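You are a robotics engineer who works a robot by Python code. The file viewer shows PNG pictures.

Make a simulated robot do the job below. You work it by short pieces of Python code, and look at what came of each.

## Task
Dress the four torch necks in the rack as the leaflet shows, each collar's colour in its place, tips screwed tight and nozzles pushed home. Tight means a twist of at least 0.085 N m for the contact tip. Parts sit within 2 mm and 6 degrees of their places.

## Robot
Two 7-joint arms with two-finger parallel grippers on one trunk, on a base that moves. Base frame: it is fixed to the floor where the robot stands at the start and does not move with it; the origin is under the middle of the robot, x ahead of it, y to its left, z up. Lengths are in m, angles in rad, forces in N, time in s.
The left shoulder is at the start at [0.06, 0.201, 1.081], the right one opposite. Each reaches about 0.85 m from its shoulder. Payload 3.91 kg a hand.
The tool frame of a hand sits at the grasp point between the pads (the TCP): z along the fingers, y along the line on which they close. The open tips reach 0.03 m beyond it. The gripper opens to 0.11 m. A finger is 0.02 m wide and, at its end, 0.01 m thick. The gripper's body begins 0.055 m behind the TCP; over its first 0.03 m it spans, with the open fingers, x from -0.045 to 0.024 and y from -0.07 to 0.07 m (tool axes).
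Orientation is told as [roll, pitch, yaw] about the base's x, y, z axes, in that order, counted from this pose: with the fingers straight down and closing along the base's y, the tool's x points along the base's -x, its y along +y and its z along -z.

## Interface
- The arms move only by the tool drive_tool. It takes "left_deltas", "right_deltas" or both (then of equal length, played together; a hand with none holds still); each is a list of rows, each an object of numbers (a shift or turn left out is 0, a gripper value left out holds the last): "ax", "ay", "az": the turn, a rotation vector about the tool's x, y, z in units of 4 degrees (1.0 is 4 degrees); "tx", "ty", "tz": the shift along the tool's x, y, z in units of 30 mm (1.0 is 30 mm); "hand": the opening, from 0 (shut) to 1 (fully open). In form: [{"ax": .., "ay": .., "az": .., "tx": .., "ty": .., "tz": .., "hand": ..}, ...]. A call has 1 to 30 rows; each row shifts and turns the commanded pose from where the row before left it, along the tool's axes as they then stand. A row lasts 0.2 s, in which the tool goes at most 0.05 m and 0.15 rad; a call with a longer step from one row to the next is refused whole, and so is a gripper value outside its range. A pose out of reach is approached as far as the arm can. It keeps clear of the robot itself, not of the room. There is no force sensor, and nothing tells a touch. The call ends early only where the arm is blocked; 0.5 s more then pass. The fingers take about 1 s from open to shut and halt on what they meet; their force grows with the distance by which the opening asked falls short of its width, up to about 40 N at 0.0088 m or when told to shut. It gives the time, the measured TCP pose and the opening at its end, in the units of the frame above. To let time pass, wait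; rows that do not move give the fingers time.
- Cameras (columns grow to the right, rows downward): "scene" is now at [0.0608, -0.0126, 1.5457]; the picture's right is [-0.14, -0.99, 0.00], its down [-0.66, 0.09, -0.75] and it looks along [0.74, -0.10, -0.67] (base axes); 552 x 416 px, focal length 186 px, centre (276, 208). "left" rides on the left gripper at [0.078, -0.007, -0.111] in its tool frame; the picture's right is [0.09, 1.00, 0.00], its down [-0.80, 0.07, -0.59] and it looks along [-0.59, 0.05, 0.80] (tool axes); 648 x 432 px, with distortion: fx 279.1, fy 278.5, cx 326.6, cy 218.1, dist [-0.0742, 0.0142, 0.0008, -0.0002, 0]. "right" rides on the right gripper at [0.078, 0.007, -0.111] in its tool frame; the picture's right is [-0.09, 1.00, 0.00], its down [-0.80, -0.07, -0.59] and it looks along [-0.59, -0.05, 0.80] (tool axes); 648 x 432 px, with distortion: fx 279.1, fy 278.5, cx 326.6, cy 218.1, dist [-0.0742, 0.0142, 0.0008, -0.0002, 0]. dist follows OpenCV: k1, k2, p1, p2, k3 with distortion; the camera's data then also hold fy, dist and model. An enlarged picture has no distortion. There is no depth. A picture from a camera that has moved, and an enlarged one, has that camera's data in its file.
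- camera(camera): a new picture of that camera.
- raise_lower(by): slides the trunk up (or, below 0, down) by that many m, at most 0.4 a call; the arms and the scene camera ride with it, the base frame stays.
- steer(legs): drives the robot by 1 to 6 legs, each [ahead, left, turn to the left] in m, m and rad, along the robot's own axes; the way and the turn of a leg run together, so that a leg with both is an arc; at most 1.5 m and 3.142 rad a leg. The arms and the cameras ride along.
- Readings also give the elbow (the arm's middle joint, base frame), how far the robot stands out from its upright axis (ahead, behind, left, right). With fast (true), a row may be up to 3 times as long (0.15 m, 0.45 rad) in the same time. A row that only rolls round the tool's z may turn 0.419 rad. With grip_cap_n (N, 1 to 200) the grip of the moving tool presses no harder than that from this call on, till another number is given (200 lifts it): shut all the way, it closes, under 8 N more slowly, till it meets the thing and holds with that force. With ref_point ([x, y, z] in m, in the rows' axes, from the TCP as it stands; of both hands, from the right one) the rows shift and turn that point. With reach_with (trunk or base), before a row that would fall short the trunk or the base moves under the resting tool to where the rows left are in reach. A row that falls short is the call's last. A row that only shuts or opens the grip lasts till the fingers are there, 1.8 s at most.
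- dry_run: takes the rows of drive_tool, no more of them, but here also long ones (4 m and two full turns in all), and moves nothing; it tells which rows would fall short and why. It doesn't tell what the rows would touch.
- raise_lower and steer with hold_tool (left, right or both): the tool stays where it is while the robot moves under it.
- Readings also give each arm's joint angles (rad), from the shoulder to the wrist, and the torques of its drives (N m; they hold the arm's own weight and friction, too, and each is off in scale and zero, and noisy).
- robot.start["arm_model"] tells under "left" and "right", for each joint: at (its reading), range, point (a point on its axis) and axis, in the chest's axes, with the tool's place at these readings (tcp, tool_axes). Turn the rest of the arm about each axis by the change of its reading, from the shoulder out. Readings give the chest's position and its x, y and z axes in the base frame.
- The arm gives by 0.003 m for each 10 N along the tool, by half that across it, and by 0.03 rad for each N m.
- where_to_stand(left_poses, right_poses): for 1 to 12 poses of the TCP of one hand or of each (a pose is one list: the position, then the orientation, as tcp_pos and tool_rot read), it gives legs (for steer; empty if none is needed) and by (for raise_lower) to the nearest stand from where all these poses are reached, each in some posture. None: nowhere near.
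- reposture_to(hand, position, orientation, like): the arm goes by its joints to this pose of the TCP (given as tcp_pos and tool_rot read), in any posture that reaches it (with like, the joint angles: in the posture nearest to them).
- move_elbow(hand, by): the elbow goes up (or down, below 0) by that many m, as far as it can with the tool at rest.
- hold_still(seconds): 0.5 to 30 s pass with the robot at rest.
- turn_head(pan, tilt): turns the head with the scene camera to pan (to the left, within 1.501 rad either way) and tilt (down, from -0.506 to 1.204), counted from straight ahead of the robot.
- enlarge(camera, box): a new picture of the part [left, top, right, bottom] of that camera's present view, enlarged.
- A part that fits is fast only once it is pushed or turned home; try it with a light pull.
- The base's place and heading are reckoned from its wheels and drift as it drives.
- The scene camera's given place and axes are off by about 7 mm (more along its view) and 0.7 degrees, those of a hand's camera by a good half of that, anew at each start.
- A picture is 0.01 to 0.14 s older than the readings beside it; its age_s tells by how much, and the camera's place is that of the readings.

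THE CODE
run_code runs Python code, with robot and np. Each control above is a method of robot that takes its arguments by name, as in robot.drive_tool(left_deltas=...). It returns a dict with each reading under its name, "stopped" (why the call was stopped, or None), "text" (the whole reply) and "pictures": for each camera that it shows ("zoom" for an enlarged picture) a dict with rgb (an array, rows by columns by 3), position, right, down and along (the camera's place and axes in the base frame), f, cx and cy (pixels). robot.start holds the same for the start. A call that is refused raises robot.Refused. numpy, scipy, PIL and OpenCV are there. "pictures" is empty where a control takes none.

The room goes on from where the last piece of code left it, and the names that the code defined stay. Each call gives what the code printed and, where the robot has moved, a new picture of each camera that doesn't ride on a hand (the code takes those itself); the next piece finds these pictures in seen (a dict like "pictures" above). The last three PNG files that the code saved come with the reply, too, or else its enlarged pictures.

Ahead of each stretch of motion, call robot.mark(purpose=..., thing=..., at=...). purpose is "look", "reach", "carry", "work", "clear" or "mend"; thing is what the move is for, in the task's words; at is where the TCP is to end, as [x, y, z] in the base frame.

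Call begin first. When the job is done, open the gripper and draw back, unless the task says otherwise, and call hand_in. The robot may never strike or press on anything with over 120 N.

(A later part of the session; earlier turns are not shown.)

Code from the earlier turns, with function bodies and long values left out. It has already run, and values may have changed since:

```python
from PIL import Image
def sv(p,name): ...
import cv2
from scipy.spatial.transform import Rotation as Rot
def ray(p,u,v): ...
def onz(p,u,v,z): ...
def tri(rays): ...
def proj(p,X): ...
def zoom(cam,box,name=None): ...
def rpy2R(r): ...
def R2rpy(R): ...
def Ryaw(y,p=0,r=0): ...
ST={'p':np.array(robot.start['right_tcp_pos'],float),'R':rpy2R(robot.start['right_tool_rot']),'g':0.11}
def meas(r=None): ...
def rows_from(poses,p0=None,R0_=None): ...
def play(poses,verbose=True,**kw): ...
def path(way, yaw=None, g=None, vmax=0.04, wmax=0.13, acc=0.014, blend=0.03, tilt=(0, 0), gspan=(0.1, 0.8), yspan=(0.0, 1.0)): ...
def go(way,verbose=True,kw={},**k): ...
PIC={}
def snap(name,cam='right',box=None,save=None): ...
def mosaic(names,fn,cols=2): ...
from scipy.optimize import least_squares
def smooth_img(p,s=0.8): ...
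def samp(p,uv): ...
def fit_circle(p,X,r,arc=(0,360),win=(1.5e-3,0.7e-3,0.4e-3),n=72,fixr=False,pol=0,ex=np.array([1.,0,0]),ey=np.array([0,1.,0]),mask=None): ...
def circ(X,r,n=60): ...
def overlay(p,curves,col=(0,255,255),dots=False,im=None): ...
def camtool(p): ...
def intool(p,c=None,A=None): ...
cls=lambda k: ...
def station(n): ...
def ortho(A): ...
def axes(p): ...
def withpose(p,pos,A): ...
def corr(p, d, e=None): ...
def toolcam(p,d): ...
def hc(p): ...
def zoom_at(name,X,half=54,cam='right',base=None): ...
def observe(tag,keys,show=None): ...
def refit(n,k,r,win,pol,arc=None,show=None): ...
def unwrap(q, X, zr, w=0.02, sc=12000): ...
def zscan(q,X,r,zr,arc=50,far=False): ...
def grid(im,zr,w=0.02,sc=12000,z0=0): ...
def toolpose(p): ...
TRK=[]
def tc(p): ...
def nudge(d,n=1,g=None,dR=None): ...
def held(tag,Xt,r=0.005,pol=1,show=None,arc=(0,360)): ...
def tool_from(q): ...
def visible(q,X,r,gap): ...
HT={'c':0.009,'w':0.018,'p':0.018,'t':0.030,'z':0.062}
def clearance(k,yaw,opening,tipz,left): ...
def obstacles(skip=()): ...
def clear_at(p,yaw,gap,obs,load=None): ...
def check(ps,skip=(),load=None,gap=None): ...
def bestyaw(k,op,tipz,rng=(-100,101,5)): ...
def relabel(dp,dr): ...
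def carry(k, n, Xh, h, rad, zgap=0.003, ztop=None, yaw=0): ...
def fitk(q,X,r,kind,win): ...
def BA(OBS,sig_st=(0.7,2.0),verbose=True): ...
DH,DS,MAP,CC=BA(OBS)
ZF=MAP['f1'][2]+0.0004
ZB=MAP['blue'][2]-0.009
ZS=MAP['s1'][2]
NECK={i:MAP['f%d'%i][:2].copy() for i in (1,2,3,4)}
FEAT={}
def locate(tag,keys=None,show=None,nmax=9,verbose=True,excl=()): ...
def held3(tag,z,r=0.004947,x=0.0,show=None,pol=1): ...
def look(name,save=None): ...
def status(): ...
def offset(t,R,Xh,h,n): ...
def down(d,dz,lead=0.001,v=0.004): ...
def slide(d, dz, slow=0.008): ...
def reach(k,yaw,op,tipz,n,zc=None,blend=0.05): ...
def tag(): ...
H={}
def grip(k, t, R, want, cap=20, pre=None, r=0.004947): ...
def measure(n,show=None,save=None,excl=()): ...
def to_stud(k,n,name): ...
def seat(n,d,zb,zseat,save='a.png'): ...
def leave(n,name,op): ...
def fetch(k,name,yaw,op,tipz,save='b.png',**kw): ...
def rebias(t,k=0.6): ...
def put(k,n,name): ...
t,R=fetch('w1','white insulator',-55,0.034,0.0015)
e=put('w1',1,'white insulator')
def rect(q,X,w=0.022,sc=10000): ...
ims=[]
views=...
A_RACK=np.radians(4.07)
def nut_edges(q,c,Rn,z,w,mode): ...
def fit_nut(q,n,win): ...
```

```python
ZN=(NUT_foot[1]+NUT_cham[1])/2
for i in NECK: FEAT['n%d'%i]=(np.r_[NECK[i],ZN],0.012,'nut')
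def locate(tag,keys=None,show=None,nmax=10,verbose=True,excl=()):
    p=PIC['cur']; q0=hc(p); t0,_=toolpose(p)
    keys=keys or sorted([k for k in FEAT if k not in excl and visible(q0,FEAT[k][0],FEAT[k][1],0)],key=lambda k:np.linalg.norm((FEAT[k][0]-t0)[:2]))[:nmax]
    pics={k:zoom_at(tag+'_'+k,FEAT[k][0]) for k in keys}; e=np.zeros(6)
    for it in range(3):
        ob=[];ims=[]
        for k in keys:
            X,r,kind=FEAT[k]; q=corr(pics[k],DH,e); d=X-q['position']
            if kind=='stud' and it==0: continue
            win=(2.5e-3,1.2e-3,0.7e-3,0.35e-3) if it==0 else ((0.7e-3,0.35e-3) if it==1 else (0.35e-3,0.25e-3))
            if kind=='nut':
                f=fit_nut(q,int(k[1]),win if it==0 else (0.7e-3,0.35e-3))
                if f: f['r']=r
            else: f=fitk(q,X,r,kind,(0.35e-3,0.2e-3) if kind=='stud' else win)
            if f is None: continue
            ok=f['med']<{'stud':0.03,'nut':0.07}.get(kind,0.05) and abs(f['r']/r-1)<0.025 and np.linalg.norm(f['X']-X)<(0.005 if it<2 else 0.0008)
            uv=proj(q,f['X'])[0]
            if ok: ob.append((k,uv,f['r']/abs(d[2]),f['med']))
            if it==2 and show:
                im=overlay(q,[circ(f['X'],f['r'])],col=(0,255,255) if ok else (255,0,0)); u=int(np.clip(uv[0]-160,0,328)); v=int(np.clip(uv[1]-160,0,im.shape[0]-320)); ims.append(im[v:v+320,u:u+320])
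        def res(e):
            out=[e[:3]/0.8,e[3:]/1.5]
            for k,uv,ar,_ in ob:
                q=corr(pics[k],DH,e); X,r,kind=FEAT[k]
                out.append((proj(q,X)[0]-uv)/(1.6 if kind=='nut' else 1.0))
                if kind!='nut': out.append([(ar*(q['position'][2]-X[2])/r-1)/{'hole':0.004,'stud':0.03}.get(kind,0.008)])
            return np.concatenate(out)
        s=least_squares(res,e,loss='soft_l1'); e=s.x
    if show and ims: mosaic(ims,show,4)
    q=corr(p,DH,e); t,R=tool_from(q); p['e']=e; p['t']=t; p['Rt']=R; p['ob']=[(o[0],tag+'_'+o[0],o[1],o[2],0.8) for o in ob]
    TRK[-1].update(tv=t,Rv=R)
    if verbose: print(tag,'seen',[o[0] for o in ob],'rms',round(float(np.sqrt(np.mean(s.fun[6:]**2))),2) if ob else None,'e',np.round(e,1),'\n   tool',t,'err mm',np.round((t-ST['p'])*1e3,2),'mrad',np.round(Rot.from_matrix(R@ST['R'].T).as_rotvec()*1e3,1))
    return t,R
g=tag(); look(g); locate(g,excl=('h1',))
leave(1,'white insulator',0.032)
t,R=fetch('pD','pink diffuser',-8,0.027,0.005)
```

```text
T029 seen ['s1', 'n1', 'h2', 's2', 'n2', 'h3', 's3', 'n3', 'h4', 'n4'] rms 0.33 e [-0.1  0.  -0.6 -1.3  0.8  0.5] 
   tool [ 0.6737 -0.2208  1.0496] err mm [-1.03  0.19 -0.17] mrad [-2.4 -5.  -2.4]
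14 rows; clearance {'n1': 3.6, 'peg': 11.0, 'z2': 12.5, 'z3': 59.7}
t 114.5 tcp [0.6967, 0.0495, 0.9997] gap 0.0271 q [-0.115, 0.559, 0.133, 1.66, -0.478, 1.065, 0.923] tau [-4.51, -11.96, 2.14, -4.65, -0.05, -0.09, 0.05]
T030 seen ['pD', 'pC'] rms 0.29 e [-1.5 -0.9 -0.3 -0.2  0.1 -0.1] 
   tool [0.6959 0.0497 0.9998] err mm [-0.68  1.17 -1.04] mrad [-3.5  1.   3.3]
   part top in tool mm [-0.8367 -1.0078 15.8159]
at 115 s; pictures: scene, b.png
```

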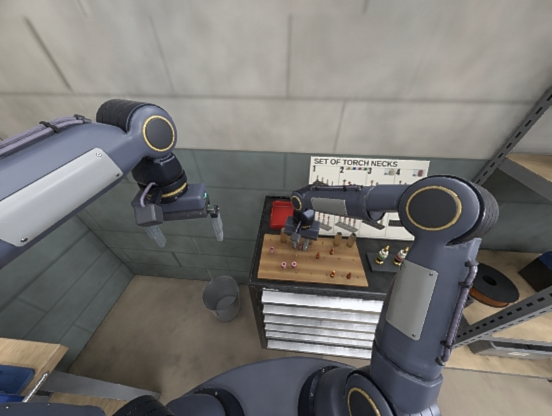

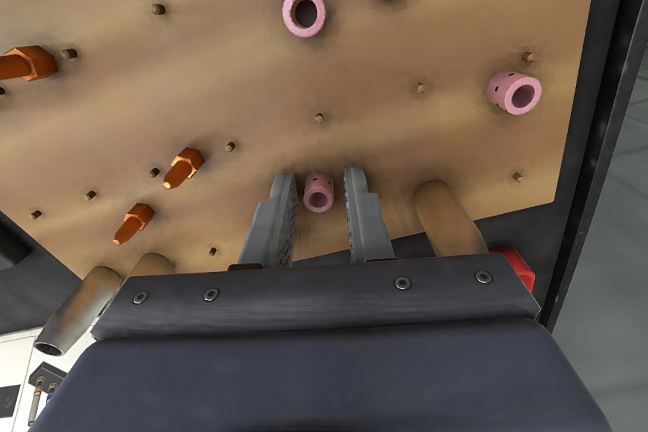

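```python
def grip(k,t,R,want,cap=20,pre=None,r=0.004947,ztol=0.0015):
    v=R.T@(MAP[k]-t); d=R@np.array([0.7*v[0] if abs(v[0])>0.0015 else 0,0.7*v[1] if abs(v[1])>0.0008 else 0,v[2]-want if abs(v[2]-want)>ztol else 0])
    ps=nudge(d,g=pre); ps.append((ps[-1][0],ps[-1][1],0.0)); play(ps,grip_cap_n=cap)
    n=tag(); look(n); t,R=locate(n,excl=(k,)); zt=float(t[2]-MAP[k][2])
    Xa,Xr=held3(n,zt,r=r); H.update(k=k,zt=zt,X=(Xa+Xr)/2 if np.linalg.norm(Xa-Xr)<0.002 else Xa,h=HT[cls(k)],w=0.4 if len(PIC['cur']['ob'])>=3 else 0.8)
def measure(n,show=None,save=None,excl=()):
    g=tag(); look(g,save); t,R=locate(g,excl=('h%d'%n,'s%d'%n)+tuple(excl)); Xa,Xr=held3(g,H['zt'],x=H['X'][0],show=show)
    if np.linalg.norm(Xa-Xr)<0.003: H['X']=(1-H['w'])*Xa+H['w']*Xr
    return offset(t,R,H['X'],H['h'],n)
grip('pD',t,R,0.016,pre=0.023)
e=put('pD',4,'pink diffuser'); print(e)
```

```text
t 116.0 tcp [0.6944, 0.0504, 1.0001] gap 0.014 q [-0.11, 0.552, 0.133, 1.667, -0.475, 1.056, 0.92] tau [-4.66, -11.29, 2.04, -4.91, -0.08, -0.06, -0.01]
T031 seen ['pC'] rms 0.13 e [-0.2  0.7  0.7  0.3  0.1  0.1] 
   tool [0.6948 0.0486 1.0003] err mm [-1.64  0.76 -0.5 ] mrad [ 1.8 -2.2  1. ]
held [-1.48 -0.27 16.35] by size [-1.22 -0.24 15.95] med 0.025
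17 rows; clearance {'peg': 11.0, 'z2': 13.5, 'n3': 20.8, 'n2': 21.0}
t 120.1 tcp [0.6866, -0.399, 1.0993] gap 0.014 q [0.611, 0.251, -0.227, 1.283, -0.18, 1.358, -0.513] tau [-2.62, -12.38, 0.87, -5.54, 0.0, -0.02, 0.01]
T032 seen ['n4', 'h3', 's3', 'n3', 'h2', 'n2', 'h1', 's1', 'n1'] rms 0.23 e [ 0.6  1.3 -0.5 -0.3  0.1  0.7] 
   tool [ 0.6862 -0.3991  1.0981] err mm [0.54 0.78 0.36] mrad [ 4.4  3.5 -3.4]
held [-1.49 -0.25 16.35] by size [-1.5  -0.25 16.38] med 0.03
   bottom over flange mm 56.13 to go xy mm [-0.57 -0.94]
T033 seen ['n4', 'h3', 'n3', 'h2', 's2', 'n2', 'h1', 'n1'] rms 0.23 e [-0.4  0.1 -1.7 -0.7  0.1  0.9] 
   tool [ 0.6857 -0.4001  1.0879] err mm [ 0.52  0.54 -0.18] mrad [ 4.3  4.  -4.1]
held [-1.49 -0.24 16.35] by size [-1.56 -0.25 16.46] med 0.027
   bottom over flange mm 45.82 to go xy mm [-0.12  0.06]
t 123.8 tcp [0.6843, -0.4002, 1.0691] gap 0.014 q [0.627, 0.271, -0.234, 1.351, -0.175, 1.265, -0.518] tau [-2.86, -11.98, 0.9, -4.75, 0.0, 0.71, 0.07]
T034 seen ['s4', 'n4', 'h3', 'n3', 'h2', 's2', 'n2', 'n1'] rms 0.23 e [-0.2 -0.1 -1.6  1.   0.7 -0.2] 
   tool [ 0.6852 -0.3997  1.0684] err mm [ 0.1   0.92 -1.11] mrad [ 2.4  1.5 -4.2]
   bottom over flange mm 26.38 to go xy mm [ 0.29 -0.29]
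-0.000624735947483579
at 124 s; pictures: scene, c.png, a.png
```

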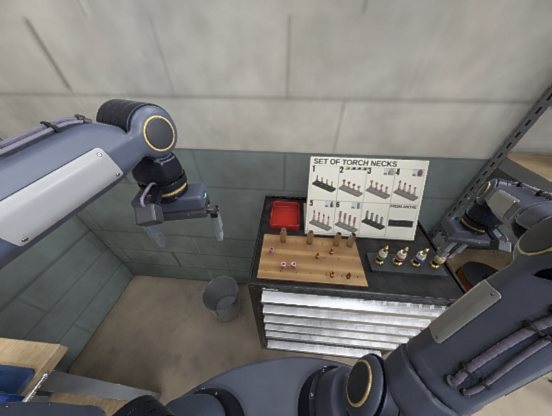

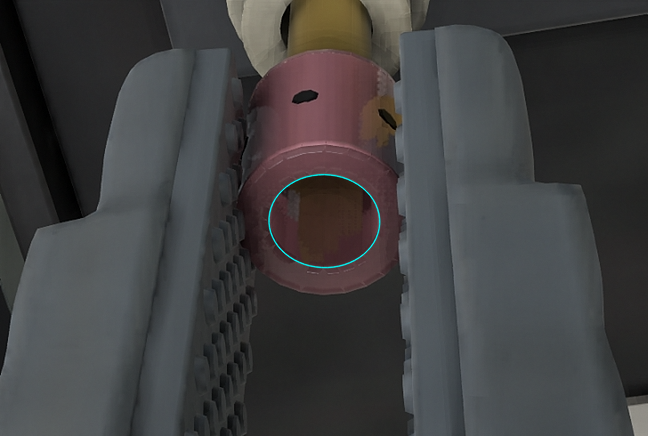

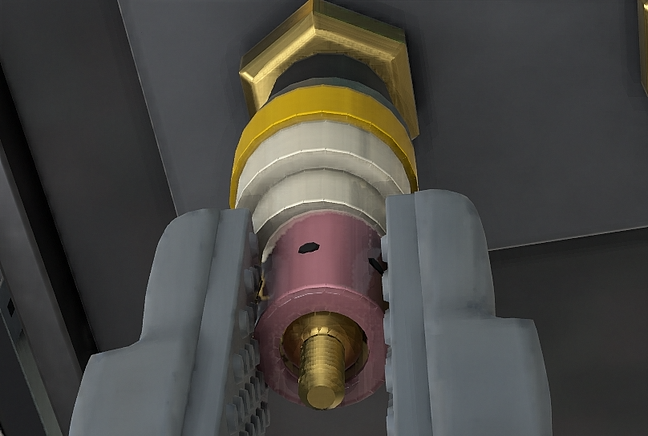

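```python
leave(4,'pink diffuser',0.027); FEAT.pop('h4')
t,R=fetch('pC','pink diffuser',-28,0.027,0.0055)
```

```text
20 rows; clearance {'n4': 4.7, 'peg': 11.5, 'n3': 20.0, 'n2': 21.0}
t 129.6 tcp [0.6634, 0.149, 1.0016] gap 0.0274 q [-0.29, 0.689, 0.197, 1.571, -0.499, 1.105, 1.506] tau [-4.73, -12.53, 2.3, -4.44, -0.03, -0.12, -0.02]
T035 seen ['pC', 'pA', 'pB'] rms 0.57 e [-0.5  0.6  0.6 -1.6  0.1 -0.1] 
   tool [0.6635 0.1483 1.002 ] err mm [-0.56  0.05  0.65] mrad [-3.5 -1.3 -0.3]
   part top in tool mm [-0.471   0.2616 18.0077]
at 130 s; pictures: scene, b.png
```

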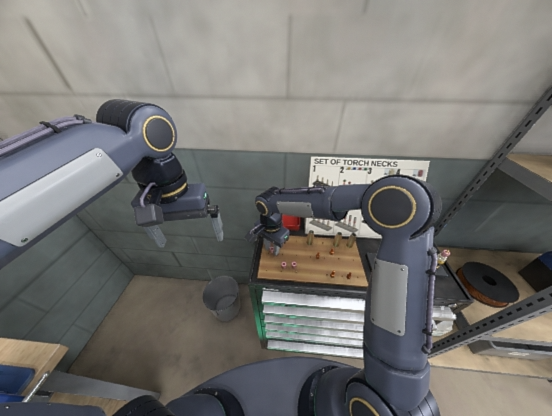

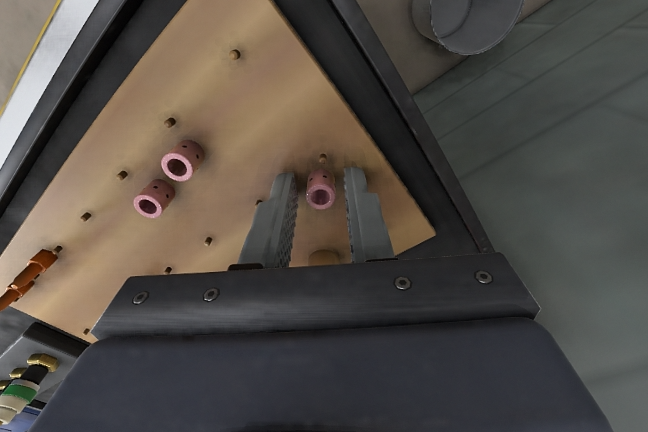

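```python
grip('pC',t,R,0.0175,pre=0.023)
e=put('pC',3,'pink diffuser'); print(e); assert abs(e)<0.002
leave(3,'pink diffuser',0.027); FEAT.pop('h3')
t,R=fetch('pA','pink diffuser',-40,0.026,0.0055)
```

```text
t 131.2 tcp [0.6633, 0.1492, 1.0035] gap 0.0151 q [-0.29, 0.691, 0.197, 1.566, -0.496, 1.114, 1.504] tau [-5.03, -11.28, 2.73, -4.7, 0.16, -0.11, 0.01]
T036 seen ['pA', 'pB'] rms 0.38 e [-0.3 -0.1 -0.4 -0.6  0.1 -0.4] 
   tool [0.6634 0.1483 1.0028] err mm [-0.61  0.09  1.43] mrad [-4.5  2.5 -1.1]
held [-0.62 -0.11 18.79] by size [-1.18 -0.19 19.69] med 0.037
18 rows; clearance {'peg': 5.4, 'n2': 20.8, 'n1': 21.0, 'n4': 38.3}
t 135.8 tcp [0.6796, -0.3391, 1.1039] gap 0.015 q [0.506, 0.162, -0.168, 1.438, -0.251, 1.326, -0.34] tau [-2.9, -10.66, 1.41, -5.48, -0.06, -0.13, 0.01]
T037 seen ['n3', 'h2', 's2', 'n2', 's4', 'n4', 'h1', 's1', 'n1'] rms 0.3 e [ 0.3  0.6 -0.2  0.3  0.7  1.6] 
   tool [ 0.6813 -0.339   1.1037] err mm [-0.55  1.39  2.84] mrad [ 1.3 -0.4 -2.1]
held [-0.65 -0.26 18.79] by size [-0.75 -0.27 18.95] med 0.033
   bottom over flange mm 59.17 to go xy mm [ 0.7  -1.32]
T038 seen ['n3', 'h2', 'n2', 's4', 'n4', 'h1', 's1', 'n1'] rms 0.26 e [ 0.8 -0.6 -0.7 -0.5  0.6  0.4] 
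   tool [ 0.6824 -0.3411  1.0883] err mm [-0.07  0.41  0.21] mrad [ 2.1 -0.5 -1.9]
held [-0.62 -0.18 18.79] by size [-1.45 -0.29 20.1 ] med 0.036
   bottom over flange mm 42.87 to go xy mm [-0.89  0.69]
t 139.0 tcp [0.6803, -0.3414, 1.0745] gap 0.015 q [0.525, 0.19, -0.18, 1.496, -0.243, 1.239, -0.351] tau [-1.2, -11.26, 0.45, -5.01, -0.27, 0.21, -0.01]
T039 seen ['n3', 's4', 'n4', 'h2', 'n2', 'h1', 's1', 'n1'] rms 0.34 e [ 0.5  0.8  0.1 -0.2  0.5  1.2] 
   tool [ 0.6818 -0.3408  1.074 ] err mm [-0.13  0.23  1.46] mrad [ 3.1 -0.3 -1.2]
   bottom over flange mm 28.55 to go xy mm [-0.29  0.41]
0.0015542445691716367
17 rows; clearance {'n3': 5.0, 'peg': 6.2, 'pB': 8.4, 'n2': 18.9}
t 144.2 tcp [0.608, 0.0977, 1.0036] gap 0.0272 q [-0.222, 0.504, 0.257, 1.857, -0.517, 1.021, 1.77] tau [-3.48, -10.46, 2.14, -4.23, 0.06, -0.1, 0.0]
T040 seen [] rms None e [0. 0. 0. 0. 0. 0.] 
   tool [0.6087 0.099  1.003 ] err mm [-0.2   1.54  1.7 ] mrad [1.1 1.8 1.8]
   part top in tool mm [-1.1787 -1.0513 19.0533]
at 144 s; pictures: scene, c.png, a.png, b.png
```

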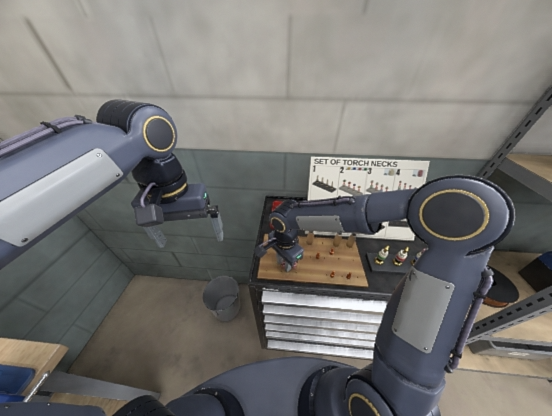

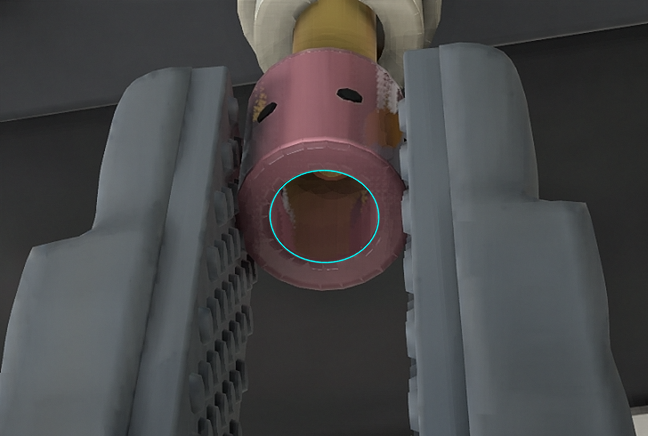

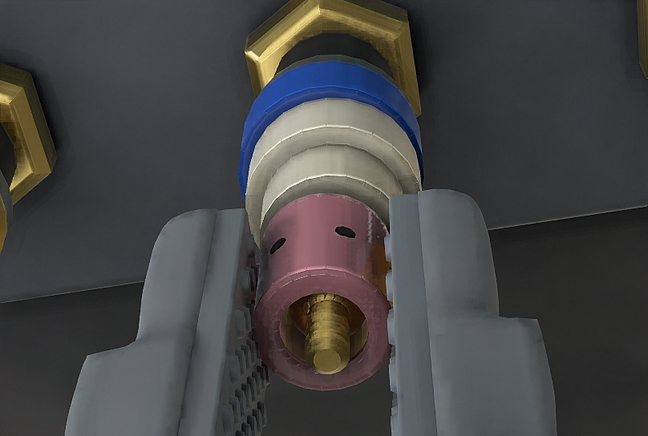

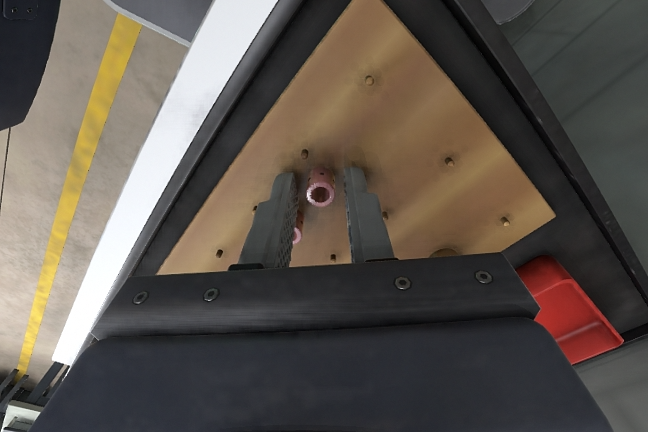

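```python
Xa,Xr=held3('T040',0.019,x=-0.001); a=PIC['heldim']['rgb']
q=tc(PIC['T040_held']); f=fit_circle(q,Xa,0.00795,win=(0.8e-3,0.5e-3,0.3e-3)); print(f['X']*1e3,f['r'],f['med'])
mosaic([a,overlay(q,[circ(f['X'],f['r'])])],'a.png')
```

```text
held [ 0.48  0.18 19.  ] by size [ 0.41  0.17 19.11] med 0.021
[ 0.473   0.2045 19.    ] 0.007892953785547474 0.025277164304866352
at 144 s; pictures: a.png
```

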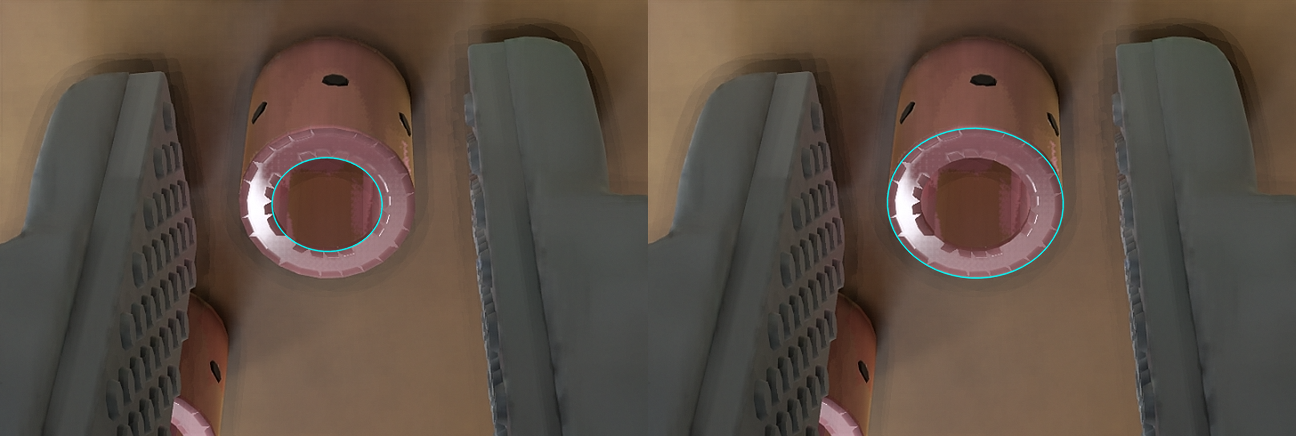

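```python
t=MAP['pA']-R@Xa
grip('pA',t,R,0.0185,pre=0.023); H['zt']=0.0192; H['w']=0.3
e=put('pA',2,'pink diffuser'); print(e); assert abs(e)<0.002
leave(2,'pink diffuser',0.027); FEAT.pop('h2')
print(bestyaw('pB',0.026,0.0075,(-40,41,10)))
t,R=fetch('pB','pink diffuser',10,0.026,0.0065)
Xa,Xr=held3(tag(),float(t[2]-MAP['pB'][2]))
```

```text
t 145.4 tcp [0.6079, 0.0981, 1.0041] gap 0.015 q [-0.223, 0.503, 0.255, 1.857, -0.517, 1.023, 1.772] tau [-3.72, -9.74, 2.48, -4.61, 0.02, -0.05, 0.0]
T041 seen [] rms None e [0. 0. 0. 0. 0. 0.] 
   tool [0.6086 0.0994 1.0035] err mm [-0.25  1.96  2.12] mrad [0.4 0.4 1.7]
held [-0.36 -0.29 19.47] by size [ 0.17 -0.22 18.62] med 0.036
16 rows; clearance {'peg': 4.7, 'pB': 8.9, 'n1': 21.0, 'n3': 38.4}
t 149.1 tcp [0.6773, -0.2816, 1.0998] gap 0.015 q [0.424, 0.119, -0.093, 1.56, -0.3, 1.299, -0.166] tau [-2.49, -8.64, 1.67, -5.73, 0.01, -0.07, 0.01]
T042 seen ['n2', 's3', 'n3', 'h1', 's1', 'n1', 's4', 'n4'] rms 0.25 e [-0.2  0.8 -0.1 -0.6  0.4  0.6] 
   tool [ 0.6786 -0.2811  1.1005] err mm [ 0.15 -0.42 -0.17] mrad [3.8 2.4 0.4]
held [-0.24 -0.24 19.2 ] by size [-0.2  -0.23 19.14] med 0.03
   bottom over flange mm 55.7 to go xy mm [-0.19  0.25]
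t 151.8 tcp [0.677, -0.28, 1.0731] gap 0.015 q [0.438, 0.143, -0.105, 1.62, -0.3, 1.213, -0.166] tau [-2.86, -9.89, 1.76, -5.17, -0.08, -0.03, 0.09]
T043 seen ['s2', 'n2', 's3', 'n3', 'h1', 'n1', 's4', 'n4'] rms 0.32 e [-0.1  0.3 -0.8 -1.3  0.  -0.3] 
   tool [ 0.678  -0.2809  1.0728] err mm [-0.31 -0.38  0.59] mrad [ 3.9  2.6 -0.1]
   bottom over flange mm 28.05 to go xy mm [0.4  0.06]
0.001051458569293784
[(-40, 1.3), (-30, 1.4), (-20, 4.1), (-10, 6.8), (0, 9.1), (10, 11.9), (20, 14.8), (30, 15.7), (40, 12.8)]
15 rows; clearance {'n2': 4.1, 'peg': 11.8, 'n1': 18.8, 't1': 82.0}
t 156.1 tcp [0.6134, 0.0646, 1.001] gap 0.0271 q [-0.11, 0.45, 0.298, 1.911, -0.541, 1.009, 0.848] tau [-3.89, -9.7, 2.47, -4.18, 0.0, -0.1, 0.04]
T044 seen ['pB'] rms 0.21 e [-0.8 -1.1  0.  -0.3  0.4 -0.2] 
   tool [0.6138 0.0639 1.0009] err mm [-1.46  0.71 -1.43] mrad [ 3.   0.6 -1.1]
   part top in tool mm [-1.3146 -1.0046 16.9177]
held [-1.33 -0.99 16.92] by size [-1.49 -1.02 17.18] med 0.022
at 156 s; pictures: scene, c.png, a.png, b.png
```

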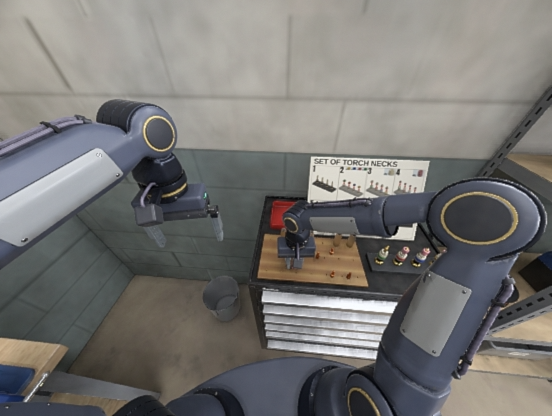

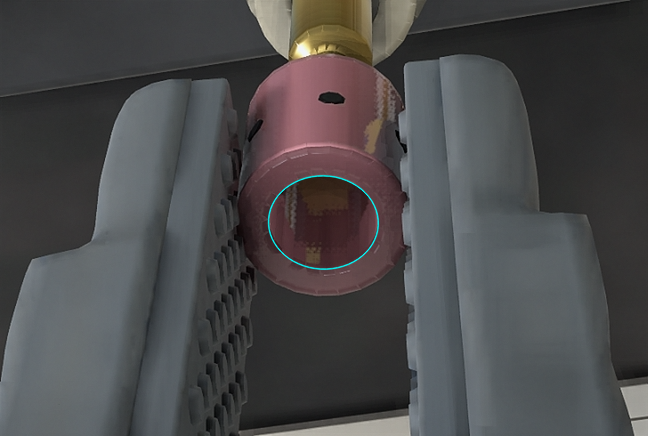

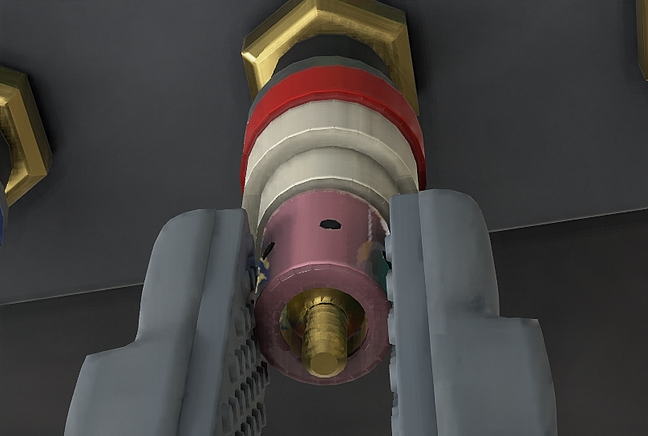

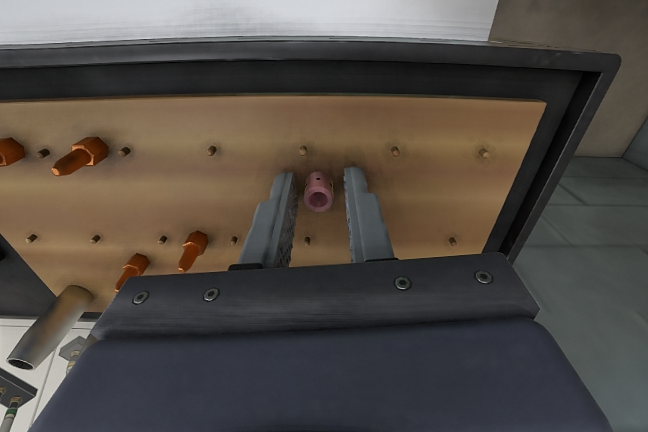

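```python
for k in ['t1','t2','t3']: zoom_at('T044_'+k,MAP[k]-[0,0,0.015])
E44=PIC['T044']['e']
grip('pB',t,R,0.017,pre=0.023); H['w']=0.4
e=put('pB',1,'pink diffuser'); print(e)
ims=[]
for q,k in [(CC['Ct'],'t4'),(CC['Ct'],'t3'),(CC['B1'],'t1'),(CC['B4'],'t2'),(CC['B1'],'t4'),(corr(PIC['T044_t3'],DH,E44),'t3'),(corr(PIC['T044_t1'],DH,E44),'t1'),(corr(PIC['T044_t2'],DH,E44),'t2')]:
    im=rect(q,np.r_[MAP[k][:2],ZB+0.012],w=0.012,sc=15000); im=np.clip(im*1.3,0,255).astype(np.uint8); im[::30,::5]=(0,255,255); im[::5,::30]=(0,255,255); im[178:183,178:183]=(255,255,255); ims.append(im)
mosaic(ims,'b.png',4)
```

```text
t 158.1 tcp [0.6141, 0.0627, 1.0024] gap 0.0148 q [-0.105, 0.447, 0.298, 1.909, -0.538, 1.014, 0.84] tau [-3.31, -9.76, 2.09, -3.91, 0.05, -0.06, -0.02]
T046 seen [] rms None e [0. 0. 0. 0. 0. 0.] 
   tool [0.6135 0.0626 1.0028] err mm [-1.81  0.1   0.46] mrad [-0.5  2.6 -0.4]
held [ 0.21 -0.17 18.81] by size [ 0.45 -0.13 18.42] med 0.042
13 rows; clearance {'peg': 10.5, 'n2': 38.2, 'z4': 80.0, 'z3': 85.2}
t 161.1 tcp [0.6729, -0.2207, 1.1003] gap 0.0148 q [0.337, 0.089, -0.009, 1.662, -0.342, 1.281, 0.024] tau [-2.89, -8.6, 2.02, -5.34, -0.09, -0.13, 0.06]
T047 seen ['n1', 's2', 'n2', 's3', 'n3', 's4', 'n4'] rms 0.45 e [ 0.3  0.4 -0.5 -0.8  1.5  0.6] 
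   tool [ 0.6732 -0.2215  1.0999] err mm [-1.39 -0.34 -0.32] mrad [ 0.7 -3.9  2.7]
held [-2.28 -0.31 18.81] by size [-1.89 -0.25 18.19] med 0.022
   bottom over flange mm 55.74 to go xy mm [-1.21  0.44]
T048 seen ['n1', 's2', 'n2', 's3', 'n3', 's4', 'n4'] rms 0.29 e [-0.1  0.4 -0.8 -0.5  0.3 -0.5] 
   tool [ 0.6724 -0.2208  1.0904] err mm [-1.16 -0.03 -0.51] mrad [-0.  -2.   2.5]
held [-2.27 -0.29 18.81] by size [-1.95 -0.25 18.31] med 0.015
   bottom over flange mm 46.19 to go xy mm [-0.41 -0.21]
t 164.0 tcp [0.672, -0.2206, 1.0718] gap 0.0148 q [0.351, 0.119, -0.023, 1.717, -0.346, 1.192, 0.026] tau [-2.21, -8.3, 1.63, -5.48, -0.13, -0.38, 0.0]
T049 seen ['s1', 'n1', 's2', 'n2', 's3', 'n3', 's4', 'n4'] rms 0.32 e [ 0.1  0.1 -1.5 -0.9 -0.2  0.7] 
   tool [ 0.6729 -0.2213  1.0712] err mm [-0.44 -0.38 -0.76] mrad [ 0.3 -0.7  2.2]
   bottom over flange mm 27.05 to go xy mm [-0.85  0.26]
5.3071272439586537e-05
at 164 s; pictures: scene, c.png, a.png, b.png
```

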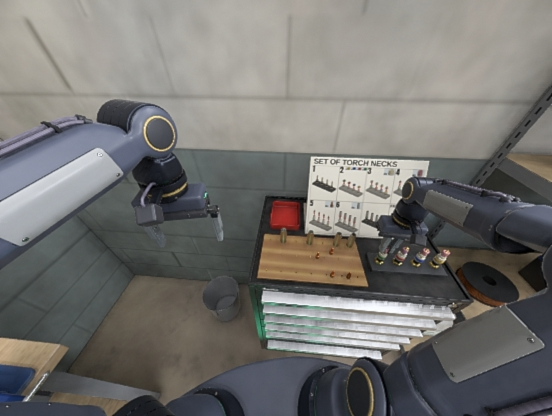

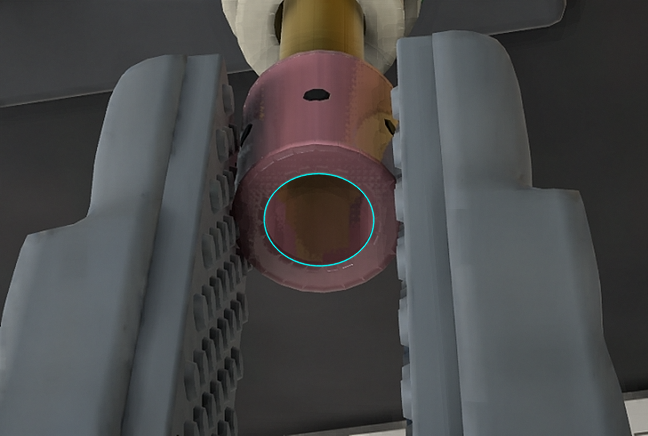

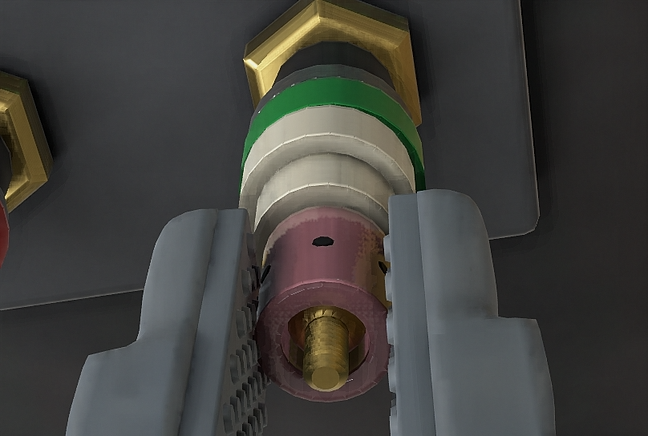

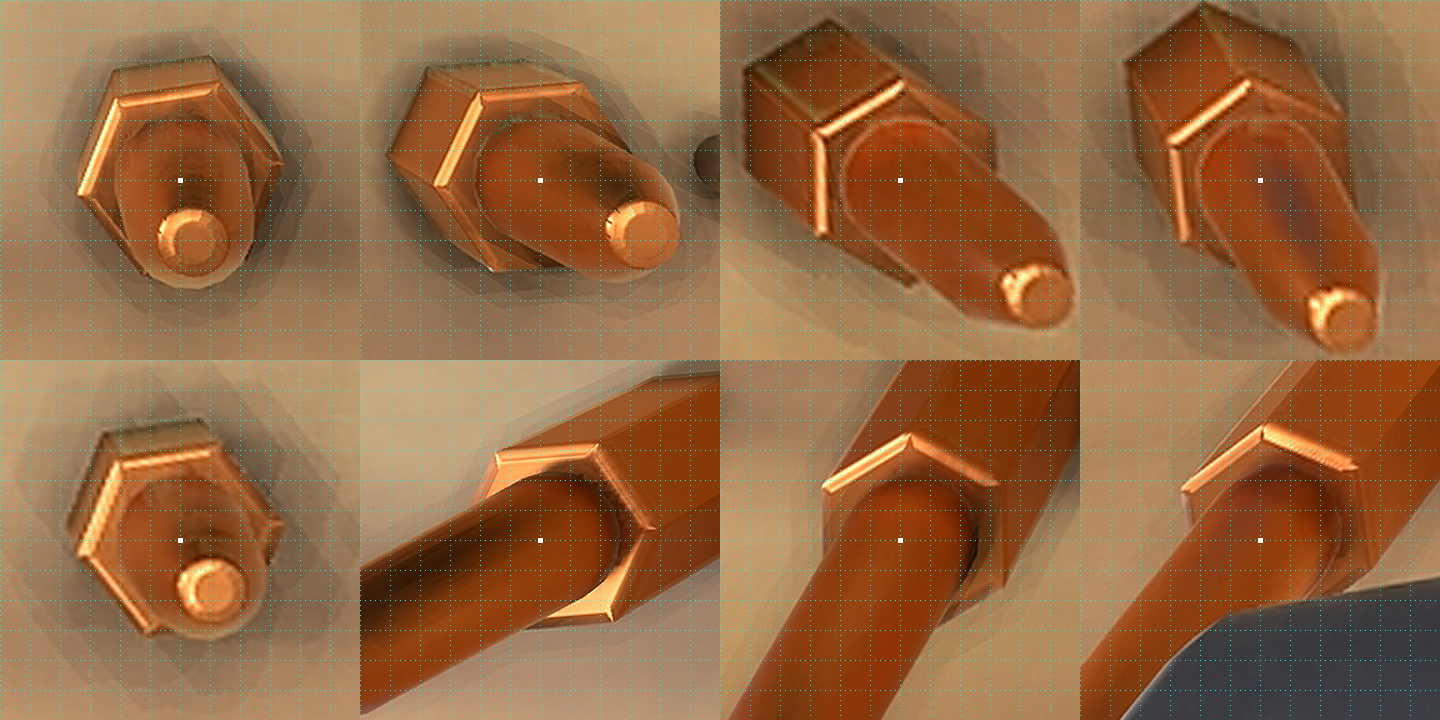

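```python
HEX={'t4':37.4,'t3':34.6,'t1':1.8,'t2':7.6}
for k,dxy in {'t4':(-0.17,0.1),'t3':(-0.2,-0.1),'t1':(-0.1,0.6),'t2':(-0.3,0.7)}.items(): MAP[k]=MAP[k]+np.r_[dxy,0]*1e-3
for k in HEX:
    obs=obstacles((k,)); print(k,MAP[k],[(round(HEX[k]+60*j),round(float(clear_at(np.r_[MAP[k][:2],ZB+0.033],np.radians(HEX[k]+60*j),0.022,obs)[0])*1e3,1)) for j in (-1,0,1,2)])
q=corr(PIC['SF2'],DS); zb_=ZB-0.008
BR=onz(q,1033-552,381,zb_); BL=onz(q,573-552,352,zb_); print('leaflet foot',BL,BR)
o,d=ray(q,1100-552,46); n=(BR-BL)/np.linalg.norm(BR-BL); print('leaflet top right',o+d*((BR-o)@n)/(d@n))
for i in range(4):
    r=robot.camera(camera='right'); print(r.get('time'),r.get('right_joint torques'),r.get('right_tcp_pos'))
```

```text
t4 [ 0.6036 -0.1153  0.9957] [(-23, -2.0), (37, -0.1), (97, 9.3), (157, -2.0)]
t3 [ 0.6005 -0.0633  0.9957] [(-25, -2.0), (35, -2.0), (95, 9.0), (155, -2.0)]
t1 [ 0.6641 -0.0162  0.9957] [(-58, 9.0), (2, 0.3), (62, 7.2), (122, 9.0)]
t2 [ 0.6897 -0.0654  0.9957] [(-52, 9.1), (8, 9.8), (68, 8.2), (128, 9.1)]
leaflet foot [0.7798 0.0307 0.9578] [ 0.8107 -0.3916  0.9578]
leaflet top right [ 0.9611 -0.3806  1.2189]
None None None
None None None
None None None
None None None
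at 164 s; pictures: none, as the robot has not moved
```

```python
leave(1,'pink diffuser',0.025); FEAT.pop('h1')
t,R=fetch('t4','contact tip',97.4,0.022,0.003,blend=0.04)
b=tc(PIC['cur']); uv=proj(b,[0,0,0.017])[0]; g=tag()
snap(g+'_tip',box=[uv[0]-66,uv[1]-44,uv[0]+66,uv[1]+44]); q=tc(PIC[g+'_tip'])
v=R.T@(MAP['t4']-t)
def hexagon(c,af,z,a0=0):
    a=np.radians(a0+60*np.arange(7)); return np.c_[c[0]+af/np.sqrt(3)*np.cos(a),c[1]+af/np.sqrt(3)*np.sin(a),np.full(7,z)]
Image.fromarray(overlay(q,[circ(v,0.0016),hexagon(v,0.0116,v[2]+0.018),hexagon(v,0.0116,v[2]+0.030)])).save('a.png')
```

```text
33 rows; clearance {'n1': 4.1, 'peg': 9.3, 't3': 41.7}
t 172.1 tcp [0.6034, -0.1161, 0.9992] gap 0.0229 q [0.19, 0.112, 0.068, 2.121, -0.452, 0.913, -1.253] tau [-2.33, -6.81, 1.57, -4.07, -0.08, -0.12, 0.0]
T050 seen [] rms None e [0. 0. 0. 0. 0. 0.] 
   tool [ 0.6035 -0.1174  0.9993] err mm [-0.11 -2.12  0.5 ] mrad [ 2.  -3.   1.9]
   part top in tool mm [-2.0813 -0.3694  3.6083]
at 172 s; pictures: scene, b.png, a.png
```

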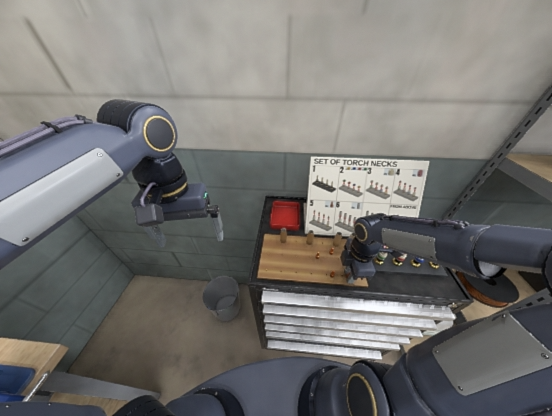

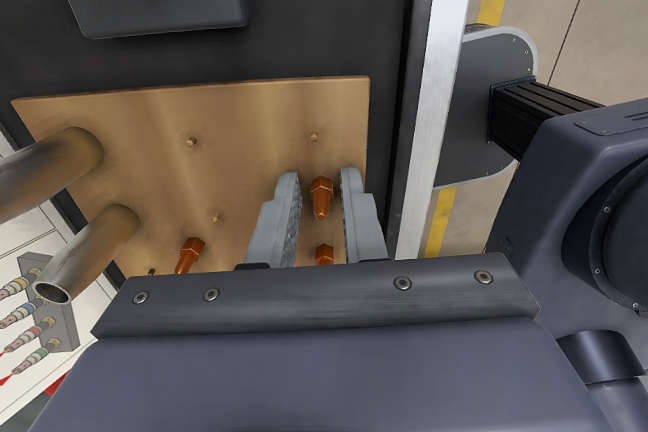

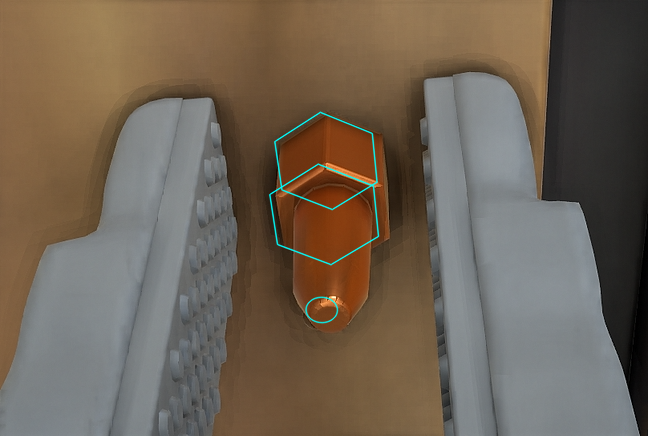

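```python
def copper(col): return (col[...,0]-col[...,1])/(col.sum(-1)/3+20)*100
def edge_off(q,P,N,w,fn=None,pol=-1):
    # P: points, N: outward directions (3D); returns offsets of the strongest edge along N
    s=np.linspace(-w,w,41); uv=proj(q,(P[:,None]+N[:,None]*s[None,:,None]).reshape(-1,3)); col=samp(q,uv).reshape(len(P),41,3)
    g=np.linalg.norm(np.gradient(col,axis=1),axis=2) if fn is None else pol*np.gradient(fn(col),axis=1)
    g=g*np.exp(-0.5*(s/w)**2); k=np.clip(g.argmax(1),1,39); i=np.arange(len(P)); a,b,c=g[i,k-1],g[i,k],g[i,k+1]; den=np.minimum(a-2*b+c,-1e-9)
    return s[k]+(s[1]-s[0])*np.clip(0.5*(a-c)/den,-1,1),b
TIP=dict(af=0.0118,r=0.0041,h=0.030,hh=0.012)
def fit_tip(q,X,show=None,verbose=True):
    # X: top centre in the tool frame; the height is kept, x and y are fitted from the foot's front edges and the shank's sides
    X=np.array(X,float); o=q['position']
    for w in (1.5e-3,0.7e-3,0.35e-3):
        A=[];B=[];pts=[]
        for a in (30,-30):
            n=np.array([np.cos(np.radians(a)),np.sin(np.radians(a)),0]); tg=np.array([-n[1],n[0],0])
            P=X+[0,0,TIP['h']]+n*TIP['af']/2+np.outer(np.linspace(-0.0025,0.0025,9),tg); N=np.tile(n,(9,1)); so,_=edge_off(q,P,N,w,copper)
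            A+=[[n[0],n[1],0]]*9; B+=list(so); pts+=list(P+N*so[:,None])
        v=(o-X)*[1,1,0]; v/=np.linalg.norm(v); sd=np.array([-v[1],v[0],0])
        for sg in (1,-1):
            P=X+sg*sd*TIP['r']+np.outer(np.linspace(0.0065,0.0095,6),[0,0,1]); N=np.tile(sg*sd,(6,1)); so,_=edge_off(q,P,N,w,copper)
            A+=[[N[0,0],N[0,1],1]]*6; B+=list(so); pts+=list(P+N*so[:,None])
        A=np.array(A);B=np.array(B)*1e3; s=least_squares(lambda x:A@x-B,[0,0,0],loss='cauchy',f_scale=0.08); X[:2]+=s.x[:2]*1e-3
    f=fit_circle(q,X,0.0015,win=(0.5e-3,0.25e-3))
    im=overlay(q,[circ(X,0.0015),hexagon(X,TIP['af'],X[2]+0.018),hexagon(X,TIP['af'],X[2]+TIP['h'])]); im=overlay(q,[np.array(pts)],col=(255,255,0),dots=True,im=im)
    if show: Image.fromarray(im).save(show)
    if verbose: print('tip',np.round(X*1e3,2),'shank r',round(TIP['r']*1e3+s.x[2],3),'med',round(float(np.median(np.abs(s.fun))),3),'top circle',np.round(f['X'][:2]*1e3,2),round(f['r']*1e3,2),round(f['med'],3))
    return X,im
def tip_in_hand(z,x=0,show=None):
    g=tag(); b=tc(PIC['cur']); uv=proj(b,[0,0,z+0.013])[0]
    q=tc(snap(g+'_tip',box=[uv[0]-54,uv[1]-36,uv[0]+54,uv[1]+36])); return fit_tip(q,[x,0,z],show=show)
def zread():
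    return (toolpose(PIC['cur'])[0][2]+PIC['cur']['tcp'][2])/2
X,_=tip_in_hand(zread()-MAP['t4'][2],-0.002,show='a.png')
play(nudge(R@np.array([X[0]*0.8,0,0])+[0,0,-0.0005],g=0.019))
look(tag()); X,_=tip_in_hand(zread()-MAP['t4'][2],0,show='b.png')
```

```text
tip [-2.55  0.59  3.53] shank r 4.078 med 0.023 top circle [-3.04  0.72] 1.71 0.038
t 172.9 tcp [0.6034, -0.1127, 0.9985] gap 0.0188 q [0.183, 0.117, 0.072, 2.121, -0.452, 0.915, -1.243] tau [-2.45, -6.54, 1.82, -4.31, -0.01, -0.02, 0.06]
tip [0.46 0.74 2.81] shank r 4.06 med 0.027 top circle [0.06 0.97] 1.68 0.053
at 173 s; pictures: scene, a.png, b.png
```

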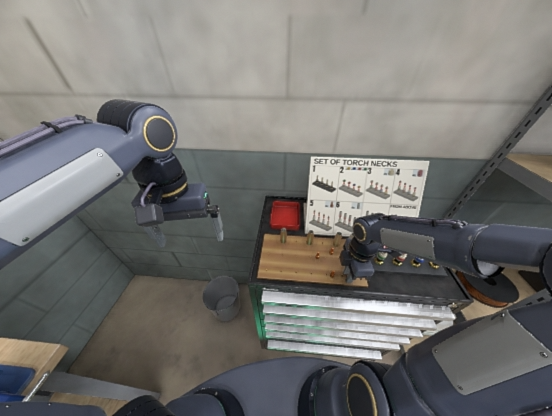

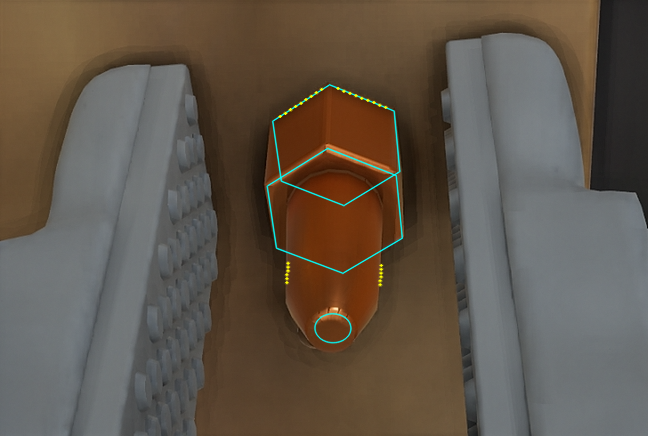

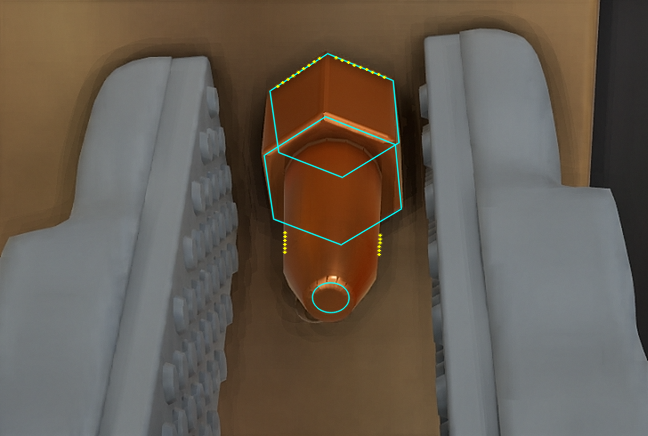

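```python
TIP['af']=0.012
play(nudge([0,0,0],g=0.0),grip_cap_n=20)
look(tag()); zs_=[zread()-MAP['t4'][2]]; X,_=tip_in_hand(zs_[0],0,show='c.png')
print(zs_)
H.update(k='t4',X=X,h=0.030,zt=X[2])
```

```text
t 174.2 tcp [0.6035, -0.1131, 0.9981] gap 0.0132 q [0.185, 0.119, 0.072, 2.119, -0.452, 0.915, -1.244] tau [-2.3, -7.35, 1.85, -4.3, -0.04, 0.06, 0.0]
tip [ 0.27 -0.25  2.33] shank r 4.058 med 0.039 top circle [-0.22 -0.36] 1.62 0.041
[np.float64(0.0023332178541490833)]
at 174 s; pictures: scene, c.png
```

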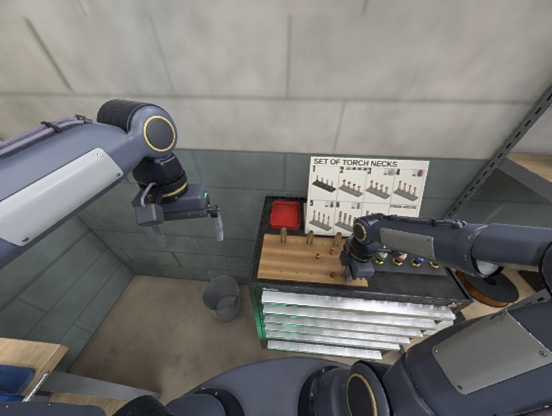

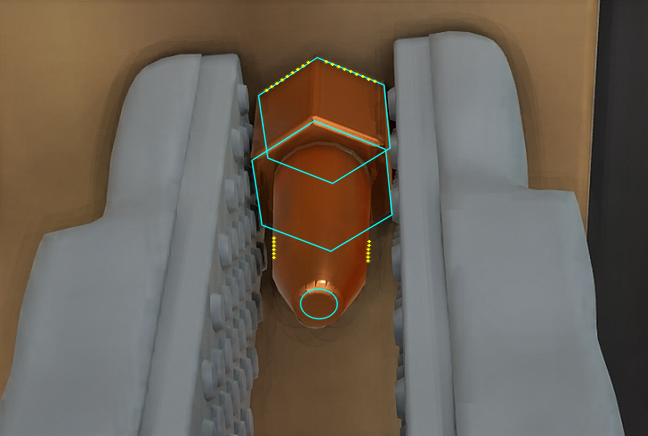

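```python
H['X']=np.array([0.0001,-0.00027,0.0026]); H['zt']=0.0026
ps=carry('t4',4,H['X'],0.030,0.007,yaw=np.radians(131))
print(robot.dry_run(right_deltas=rows_from(ps[:30]))['text'])
robot.mark(purpose='carry',thing='contact tip',at=[*NECK[4],ZS+0.03])
play(ps); ST['yaw']=ST['yaw_next']
g=tag(); look(g,'a.png'); t,R=locate(g,show='b.png'); X,_=tip_in_hand(0.0026,0,show='c.png'); d,zb=offset(t,R,H['X'],0.030,4)
```

```text
13 rows; clearance {'peg': 5.1, 'n3': 21.3, 'n2': 23.9, 'n1': 28.9}
every row is in reach
t 177.6 tcp [0.6869, -0.3997, 1.0964] gap 0.0132 q [0.641, 0.251, -0.194, 1.292, -0.19, 1.344, -2.8] tau [-2.7, -11.8, 1.0, -5.97, -0.01, -0.01, 0.02]
T057 seen ['n4', 'n2'] rms 0.74 e [ 1.3  0.3  0.7  0.7 -0.5 -1. ] 
   tool [ 0.6876 -0.4025  1.0974] err mm [ 0.88 -2.19  1.19] mrad [-1.9 -2.2  1. ]
tip [ 0.18 -0.28  2.6 ] shank r 4.028 med 0.026 top circle [-0.19 -0.36] 1.98 0.013
   bottom over flange mm 57.19 to go xy mm [-0.95  2.25]
at 178 s; pictures: scene, a.png, b.png, c.png
```

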